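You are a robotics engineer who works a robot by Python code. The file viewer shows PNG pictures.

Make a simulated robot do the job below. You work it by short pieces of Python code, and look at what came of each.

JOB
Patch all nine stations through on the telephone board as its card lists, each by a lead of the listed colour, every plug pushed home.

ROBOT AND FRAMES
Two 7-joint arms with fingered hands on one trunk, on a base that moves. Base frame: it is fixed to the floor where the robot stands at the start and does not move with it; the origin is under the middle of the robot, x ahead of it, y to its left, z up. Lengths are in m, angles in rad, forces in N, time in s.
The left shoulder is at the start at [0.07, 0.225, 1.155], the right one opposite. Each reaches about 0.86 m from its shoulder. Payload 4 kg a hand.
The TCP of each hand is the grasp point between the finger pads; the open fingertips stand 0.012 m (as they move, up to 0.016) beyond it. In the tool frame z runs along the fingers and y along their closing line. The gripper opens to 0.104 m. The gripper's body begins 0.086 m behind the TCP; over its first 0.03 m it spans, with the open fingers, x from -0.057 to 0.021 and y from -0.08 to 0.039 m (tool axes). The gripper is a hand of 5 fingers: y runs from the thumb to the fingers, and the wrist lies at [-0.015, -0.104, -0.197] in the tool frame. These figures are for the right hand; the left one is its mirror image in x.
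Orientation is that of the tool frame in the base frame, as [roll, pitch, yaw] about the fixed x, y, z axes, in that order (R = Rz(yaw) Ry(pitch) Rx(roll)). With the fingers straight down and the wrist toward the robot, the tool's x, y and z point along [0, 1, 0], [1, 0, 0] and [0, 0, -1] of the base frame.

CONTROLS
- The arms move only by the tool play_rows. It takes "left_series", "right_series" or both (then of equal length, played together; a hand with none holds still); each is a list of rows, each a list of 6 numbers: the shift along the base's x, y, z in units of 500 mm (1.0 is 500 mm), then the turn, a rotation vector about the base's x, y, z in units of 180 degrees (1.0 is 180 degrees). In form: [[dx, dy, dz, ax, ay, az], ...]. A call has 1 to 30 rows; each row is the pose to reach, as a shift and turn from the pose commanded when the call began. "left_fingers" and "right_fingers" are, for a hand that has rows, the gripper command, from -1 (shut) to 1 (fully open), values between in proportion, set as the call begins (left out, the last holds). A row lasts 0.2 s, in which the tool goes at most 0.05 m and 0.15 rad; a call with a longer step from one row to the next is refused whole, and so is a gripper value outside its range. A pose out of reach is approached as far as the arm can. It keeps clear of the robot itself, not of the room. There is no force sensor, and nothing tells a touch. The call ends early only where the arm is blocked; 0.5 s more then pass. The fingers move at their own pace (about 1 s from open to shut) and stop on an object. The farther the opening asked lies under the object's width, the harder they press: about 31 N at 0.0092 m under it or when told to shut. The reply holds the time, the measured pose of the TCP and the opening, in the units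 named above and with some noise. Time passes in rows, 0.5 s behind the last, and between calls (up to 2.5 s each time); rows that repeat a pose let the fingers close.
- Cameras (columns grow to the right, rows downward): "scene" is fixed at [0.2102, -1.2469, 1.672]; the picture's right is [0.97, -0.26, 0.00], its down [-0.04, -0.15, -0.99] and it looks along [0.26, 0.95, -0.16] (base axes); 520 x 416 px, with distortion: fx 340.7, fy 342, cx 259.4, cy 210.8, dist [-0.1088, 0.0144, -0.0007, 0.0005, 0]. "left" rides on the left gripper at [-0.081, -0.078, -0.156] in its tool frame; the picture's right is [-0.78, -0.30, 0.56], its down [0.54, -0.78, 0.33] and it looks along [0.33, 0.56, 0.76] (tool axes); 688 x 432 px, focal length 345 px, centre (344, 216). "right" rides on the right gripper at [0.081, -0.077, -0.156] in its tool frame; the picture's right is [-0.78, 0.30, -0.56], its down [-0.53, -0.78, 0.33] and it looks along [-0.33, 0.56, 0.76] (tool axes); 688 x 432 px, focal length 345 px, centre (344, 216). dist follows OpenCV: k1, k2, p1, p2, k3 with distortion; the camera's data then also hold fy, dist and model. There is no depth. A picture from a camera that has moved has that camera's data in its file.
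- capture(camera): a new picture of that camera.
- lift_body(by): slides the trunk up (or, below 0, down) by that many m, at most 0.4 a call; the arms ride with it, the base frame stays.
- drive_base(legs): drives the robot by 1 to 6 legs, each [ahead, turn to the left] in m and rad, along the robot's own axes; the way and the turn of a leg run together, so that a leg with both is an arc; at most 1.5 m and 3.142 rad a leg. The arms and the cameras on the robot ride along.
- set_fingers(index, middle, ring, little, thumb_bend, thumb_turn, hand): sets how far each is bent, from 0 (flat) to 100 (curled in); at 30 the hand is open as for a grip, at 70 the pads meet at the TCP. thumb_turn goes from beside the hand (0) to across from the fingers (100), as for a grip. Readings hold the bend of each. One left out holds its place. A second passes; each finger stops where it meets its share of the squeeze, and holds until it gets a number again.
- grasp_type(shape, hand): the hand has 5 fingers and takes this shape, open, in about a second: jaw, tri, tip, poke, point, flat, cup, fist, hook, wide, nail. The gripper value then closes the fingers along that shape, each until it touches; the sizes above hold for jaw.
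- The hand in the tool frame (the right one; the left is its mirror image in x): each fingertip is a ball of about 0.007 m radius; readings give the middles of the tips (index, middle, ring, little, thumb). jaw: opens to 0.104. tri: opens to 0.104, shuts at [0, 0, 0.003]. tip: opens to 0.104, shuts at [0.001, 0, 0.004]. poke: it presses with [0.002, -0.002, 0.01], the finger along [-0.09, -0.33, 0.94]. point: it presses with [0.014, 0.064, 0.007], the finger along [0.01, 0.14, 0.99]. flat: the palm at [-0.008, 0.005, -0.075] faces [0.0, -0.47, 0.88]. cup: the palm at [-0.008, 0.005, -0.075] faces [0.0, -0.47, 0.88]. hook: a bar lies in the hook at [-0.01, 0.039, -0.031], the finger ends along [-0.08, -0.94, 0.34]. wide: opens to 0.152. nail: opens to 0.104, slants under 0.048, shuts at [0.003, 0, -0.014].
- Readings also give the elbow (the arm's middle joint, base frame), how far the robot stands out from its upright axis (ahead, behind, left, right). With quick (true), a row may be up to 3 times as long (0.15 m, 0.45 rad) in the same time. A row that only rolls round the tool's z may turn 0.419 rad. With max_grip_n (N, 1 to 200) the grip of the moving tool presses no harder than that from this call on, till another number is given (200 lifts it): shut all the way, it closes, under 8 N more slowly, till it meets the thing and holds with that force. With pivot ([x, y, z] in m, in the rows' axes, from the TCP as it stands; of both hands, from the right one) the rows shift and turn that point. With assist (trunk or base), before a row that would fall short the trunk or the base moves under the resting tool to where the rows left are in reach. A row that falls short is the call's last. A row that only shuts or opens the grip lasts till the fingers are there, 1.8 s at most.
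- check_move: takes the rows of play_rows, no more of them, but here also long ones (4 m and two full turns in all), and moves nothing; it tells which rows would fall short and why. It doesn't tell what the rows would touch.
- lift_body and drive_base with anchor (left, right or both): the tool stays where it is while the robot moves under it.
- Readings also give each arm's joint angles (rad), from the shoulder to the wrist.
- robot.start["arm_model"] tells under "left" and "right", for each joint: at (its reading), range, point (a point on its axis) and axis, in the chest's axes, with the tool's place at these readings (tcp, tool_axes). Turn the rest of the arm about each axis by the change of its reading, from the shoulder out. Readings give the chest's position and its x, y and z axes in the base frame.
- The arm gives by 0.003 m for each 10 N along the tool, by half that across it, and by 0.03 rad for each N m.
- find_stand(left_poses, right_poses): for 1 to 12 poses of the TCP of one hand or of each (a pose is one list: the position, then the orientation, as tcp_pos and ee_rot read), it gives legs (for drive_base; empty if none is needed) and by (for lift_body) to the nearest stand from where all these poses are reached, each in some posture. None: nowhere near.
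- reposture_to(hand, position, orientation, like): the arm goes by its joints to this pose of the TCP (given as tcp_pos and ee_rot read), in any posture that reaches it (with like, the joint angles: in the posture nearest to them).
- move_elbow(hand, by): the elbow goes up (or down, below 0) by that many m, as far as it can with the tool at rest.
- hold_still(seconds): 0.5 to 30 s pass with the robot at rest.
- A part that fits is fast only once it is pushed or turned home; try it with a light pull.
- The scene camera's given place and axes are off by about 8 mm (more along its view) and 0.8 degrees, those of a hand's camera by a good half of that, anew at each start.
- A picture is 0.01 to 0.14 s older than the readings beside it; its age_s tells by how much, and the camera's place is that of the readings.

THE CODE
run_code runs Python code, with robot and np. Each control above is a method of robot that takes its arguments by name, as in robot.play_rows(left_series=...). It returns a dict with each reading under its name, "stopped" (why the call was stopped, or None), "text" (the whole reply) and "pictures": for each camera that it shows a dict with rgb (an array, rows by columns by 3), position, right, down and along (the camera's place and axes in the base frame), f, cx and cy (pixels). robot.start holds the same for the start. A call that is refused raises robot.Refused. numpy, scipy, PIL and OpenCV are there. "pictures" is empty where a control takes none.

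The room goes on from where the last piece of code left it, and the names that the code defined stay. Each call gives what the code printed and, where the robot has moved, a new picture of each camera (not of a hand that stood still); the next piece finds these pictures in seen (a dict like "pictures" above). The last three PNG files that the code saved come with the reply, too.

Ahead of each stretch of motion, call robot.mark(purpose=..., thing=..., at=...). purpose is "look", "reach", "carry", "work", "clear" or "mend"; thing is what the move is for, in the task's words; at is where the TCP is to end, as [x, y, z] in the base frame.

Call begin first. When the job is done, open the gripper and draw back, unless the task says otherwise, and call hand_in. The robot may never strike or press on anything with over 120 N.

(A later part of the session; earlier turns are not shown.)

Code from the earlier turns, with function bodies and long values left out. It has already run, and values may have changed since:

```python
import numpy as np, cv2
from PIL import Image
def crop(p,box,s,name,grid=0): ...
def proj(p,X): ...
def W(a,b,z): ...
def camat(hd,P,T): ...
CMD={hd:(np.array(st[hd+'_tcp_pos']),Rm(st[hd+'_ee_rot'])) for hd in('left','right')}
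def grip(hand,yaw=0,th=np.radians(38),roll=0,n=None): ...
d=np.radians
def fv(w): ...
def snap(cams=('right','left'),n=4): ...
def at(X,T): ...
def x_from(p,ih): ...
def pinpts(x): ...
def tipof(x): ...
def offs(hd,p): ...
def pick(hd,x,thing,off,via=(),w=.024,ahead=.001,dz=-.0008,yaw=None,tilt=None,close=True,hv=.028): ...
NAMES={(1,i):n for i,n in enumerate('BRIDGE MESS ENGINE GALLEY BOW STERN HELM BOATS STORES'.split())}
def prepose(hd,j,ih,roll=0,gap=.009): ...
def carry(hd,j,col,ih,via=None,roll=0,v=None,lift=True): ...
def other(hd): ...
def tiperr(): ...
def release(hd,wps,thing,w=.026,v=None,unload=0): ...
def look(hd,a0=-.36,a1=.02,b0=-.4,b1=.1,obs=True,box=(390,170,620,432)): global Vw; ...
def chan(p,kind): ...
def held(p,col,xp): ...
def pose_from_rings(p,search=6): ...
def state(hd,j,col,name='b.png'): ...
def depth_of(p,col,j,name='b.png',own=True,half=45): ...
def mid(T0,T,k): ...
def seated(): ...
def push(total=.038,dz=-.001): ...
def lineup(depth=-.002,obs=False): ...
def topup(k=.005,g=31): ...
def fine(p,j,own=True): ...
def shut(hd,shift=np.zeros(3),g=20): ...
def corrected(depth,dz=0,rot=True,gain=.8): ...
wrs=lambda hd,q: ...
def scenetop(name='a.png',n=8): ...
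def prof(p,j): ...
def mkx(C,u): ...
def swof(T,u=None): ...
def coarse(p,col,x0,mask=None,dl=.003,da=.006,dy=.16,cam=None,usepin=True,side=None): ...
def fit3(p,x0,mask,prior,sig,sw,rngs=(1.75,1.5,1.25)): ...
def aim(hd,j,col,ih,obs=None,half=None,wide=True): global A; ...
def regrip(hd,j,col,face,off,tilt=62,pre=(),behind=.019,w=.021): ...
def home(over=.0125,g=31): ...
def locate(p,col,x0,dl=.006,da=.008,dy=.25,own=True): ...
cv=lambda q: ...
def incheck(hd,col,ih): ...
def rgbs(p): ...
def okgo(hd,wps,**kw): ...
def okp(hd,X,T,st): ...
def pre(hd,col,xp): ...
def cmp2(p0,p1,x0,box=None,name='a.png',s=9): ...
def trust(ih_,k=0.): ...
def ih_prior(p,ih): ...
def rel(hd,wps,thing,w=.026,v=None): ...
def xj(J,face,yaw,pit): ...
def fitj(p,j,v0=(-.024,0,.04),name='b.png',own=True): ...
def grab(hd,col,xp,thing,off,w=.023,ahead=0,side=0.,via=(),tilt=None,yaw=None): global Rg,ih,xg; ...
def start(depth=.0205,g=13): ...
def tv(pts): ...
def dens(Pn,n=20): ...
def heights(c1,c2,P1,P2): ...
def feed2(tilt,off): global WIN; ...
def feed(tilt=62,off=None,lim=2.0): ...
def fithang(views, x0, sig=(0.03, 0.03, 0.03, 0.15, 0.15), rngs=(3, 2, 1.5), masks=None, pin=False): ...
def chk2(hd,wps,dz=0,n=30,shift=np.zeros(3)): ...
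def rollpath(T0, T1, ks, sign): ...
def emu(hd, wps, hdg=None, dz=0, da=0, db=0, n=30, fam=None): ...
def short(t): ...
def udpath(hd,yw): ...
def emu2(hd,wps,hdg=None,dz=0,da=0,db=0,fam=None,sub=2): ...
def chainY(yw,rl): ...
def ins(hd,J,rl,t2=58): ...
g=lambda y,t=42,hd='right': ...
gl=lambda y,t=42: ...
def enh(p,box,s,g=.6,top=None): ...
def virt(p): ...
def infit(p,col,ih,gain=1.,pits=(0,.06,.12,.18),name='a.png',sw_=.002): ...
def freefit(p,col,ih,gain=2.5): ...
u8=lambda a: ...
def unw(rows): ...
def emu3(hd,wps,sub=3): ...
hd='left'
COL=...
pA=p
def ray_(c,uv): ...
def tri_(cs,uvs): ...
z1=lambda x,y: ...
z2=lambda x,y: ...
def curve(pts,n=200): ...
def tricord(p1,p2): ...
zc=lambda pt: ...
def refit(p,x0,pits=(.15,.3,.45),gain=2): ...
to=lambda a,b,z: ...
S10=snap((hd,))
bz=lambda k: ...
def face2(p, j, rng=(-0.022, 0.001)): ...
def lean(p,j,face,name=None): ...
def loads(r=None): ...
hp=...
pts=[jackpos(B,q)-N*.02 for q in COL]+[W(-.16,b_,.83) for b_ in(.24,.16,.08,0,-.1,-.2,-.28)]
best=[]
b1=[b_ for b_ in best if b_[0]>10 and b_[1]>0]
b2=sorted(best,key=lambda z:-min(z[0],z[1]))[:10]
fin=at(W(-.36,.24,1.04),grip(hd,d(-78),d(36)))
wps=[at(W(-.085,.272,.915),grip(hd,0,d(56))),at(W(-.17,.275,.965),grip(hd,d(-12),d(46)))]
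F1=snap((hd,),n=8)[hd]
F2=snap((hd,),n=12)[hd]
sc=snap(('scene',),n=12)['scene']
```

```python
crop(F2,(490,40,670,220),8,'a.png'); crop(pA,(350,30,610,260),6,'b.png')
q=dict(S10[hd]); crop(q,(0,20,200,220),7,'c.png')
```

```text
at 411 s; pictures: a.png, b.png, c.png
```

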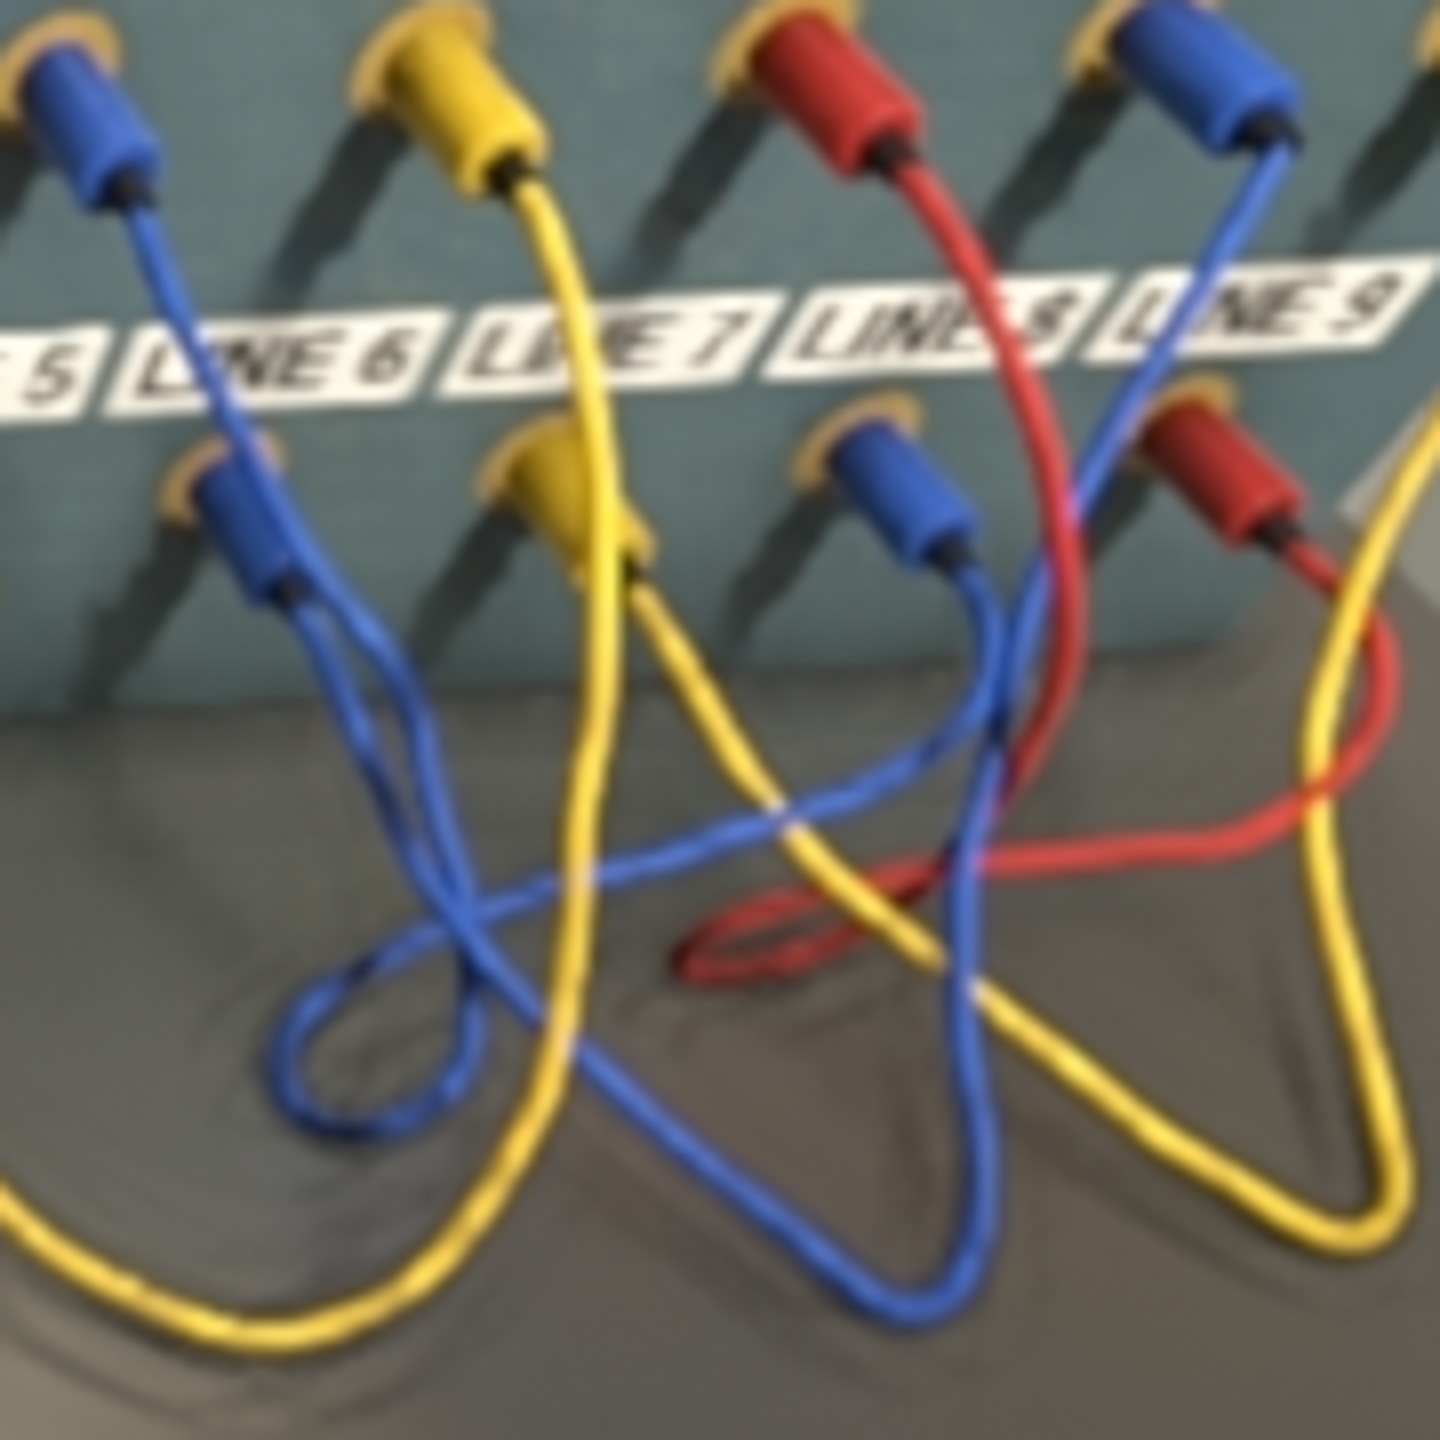

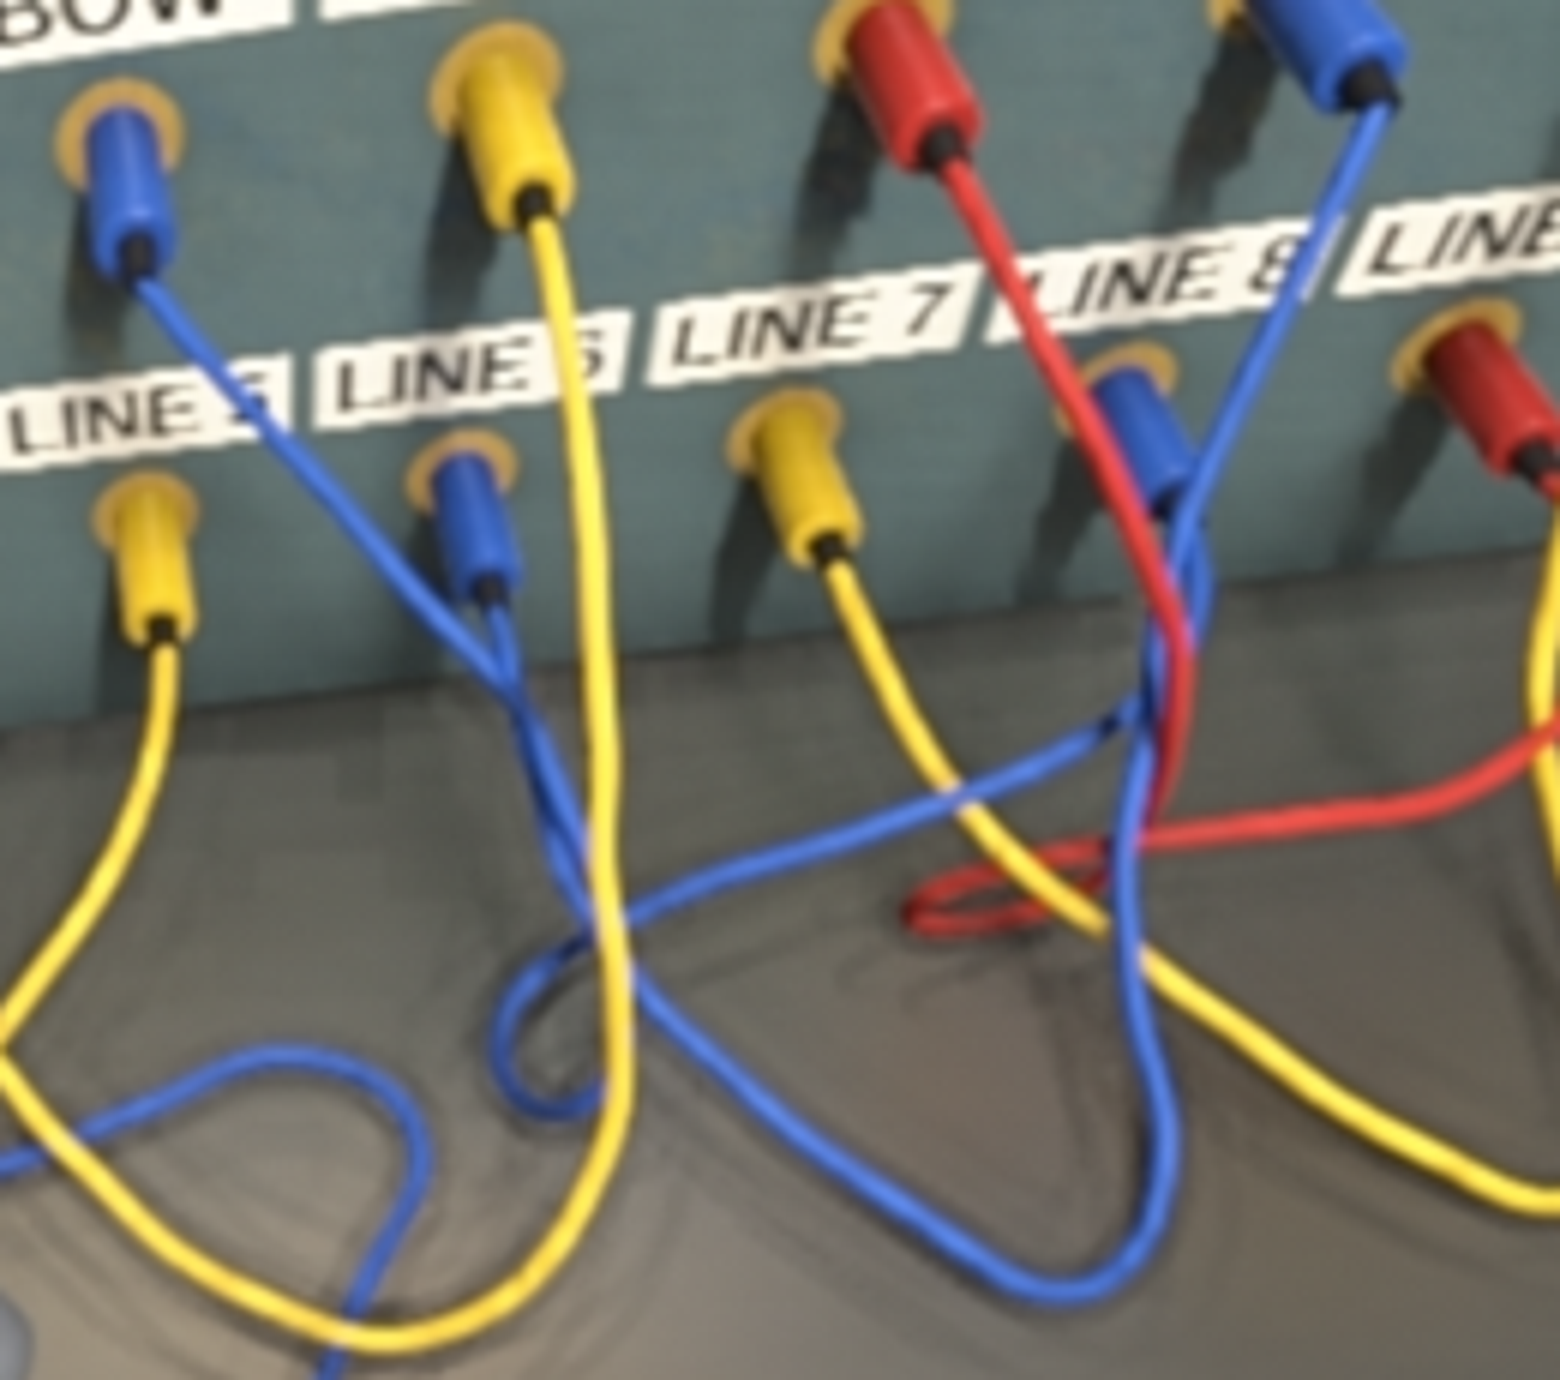

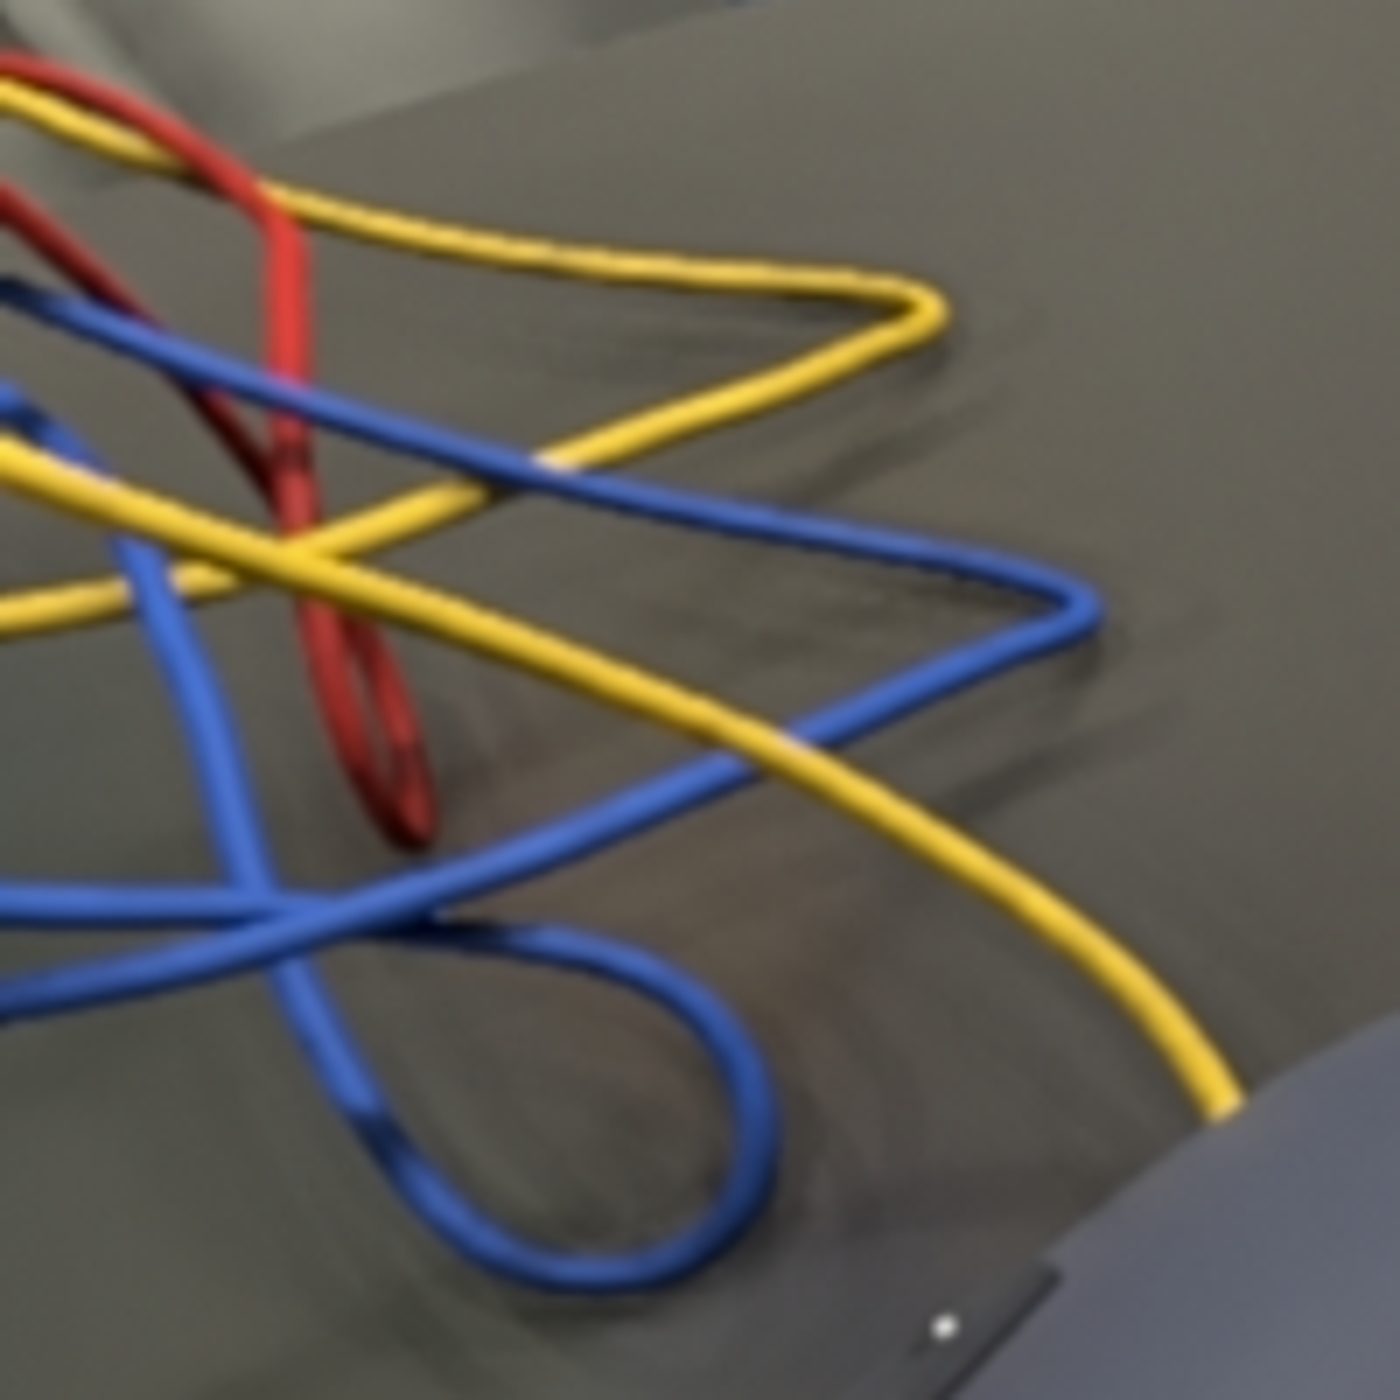

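Request:
hand_in()

```text
Handed in.
```

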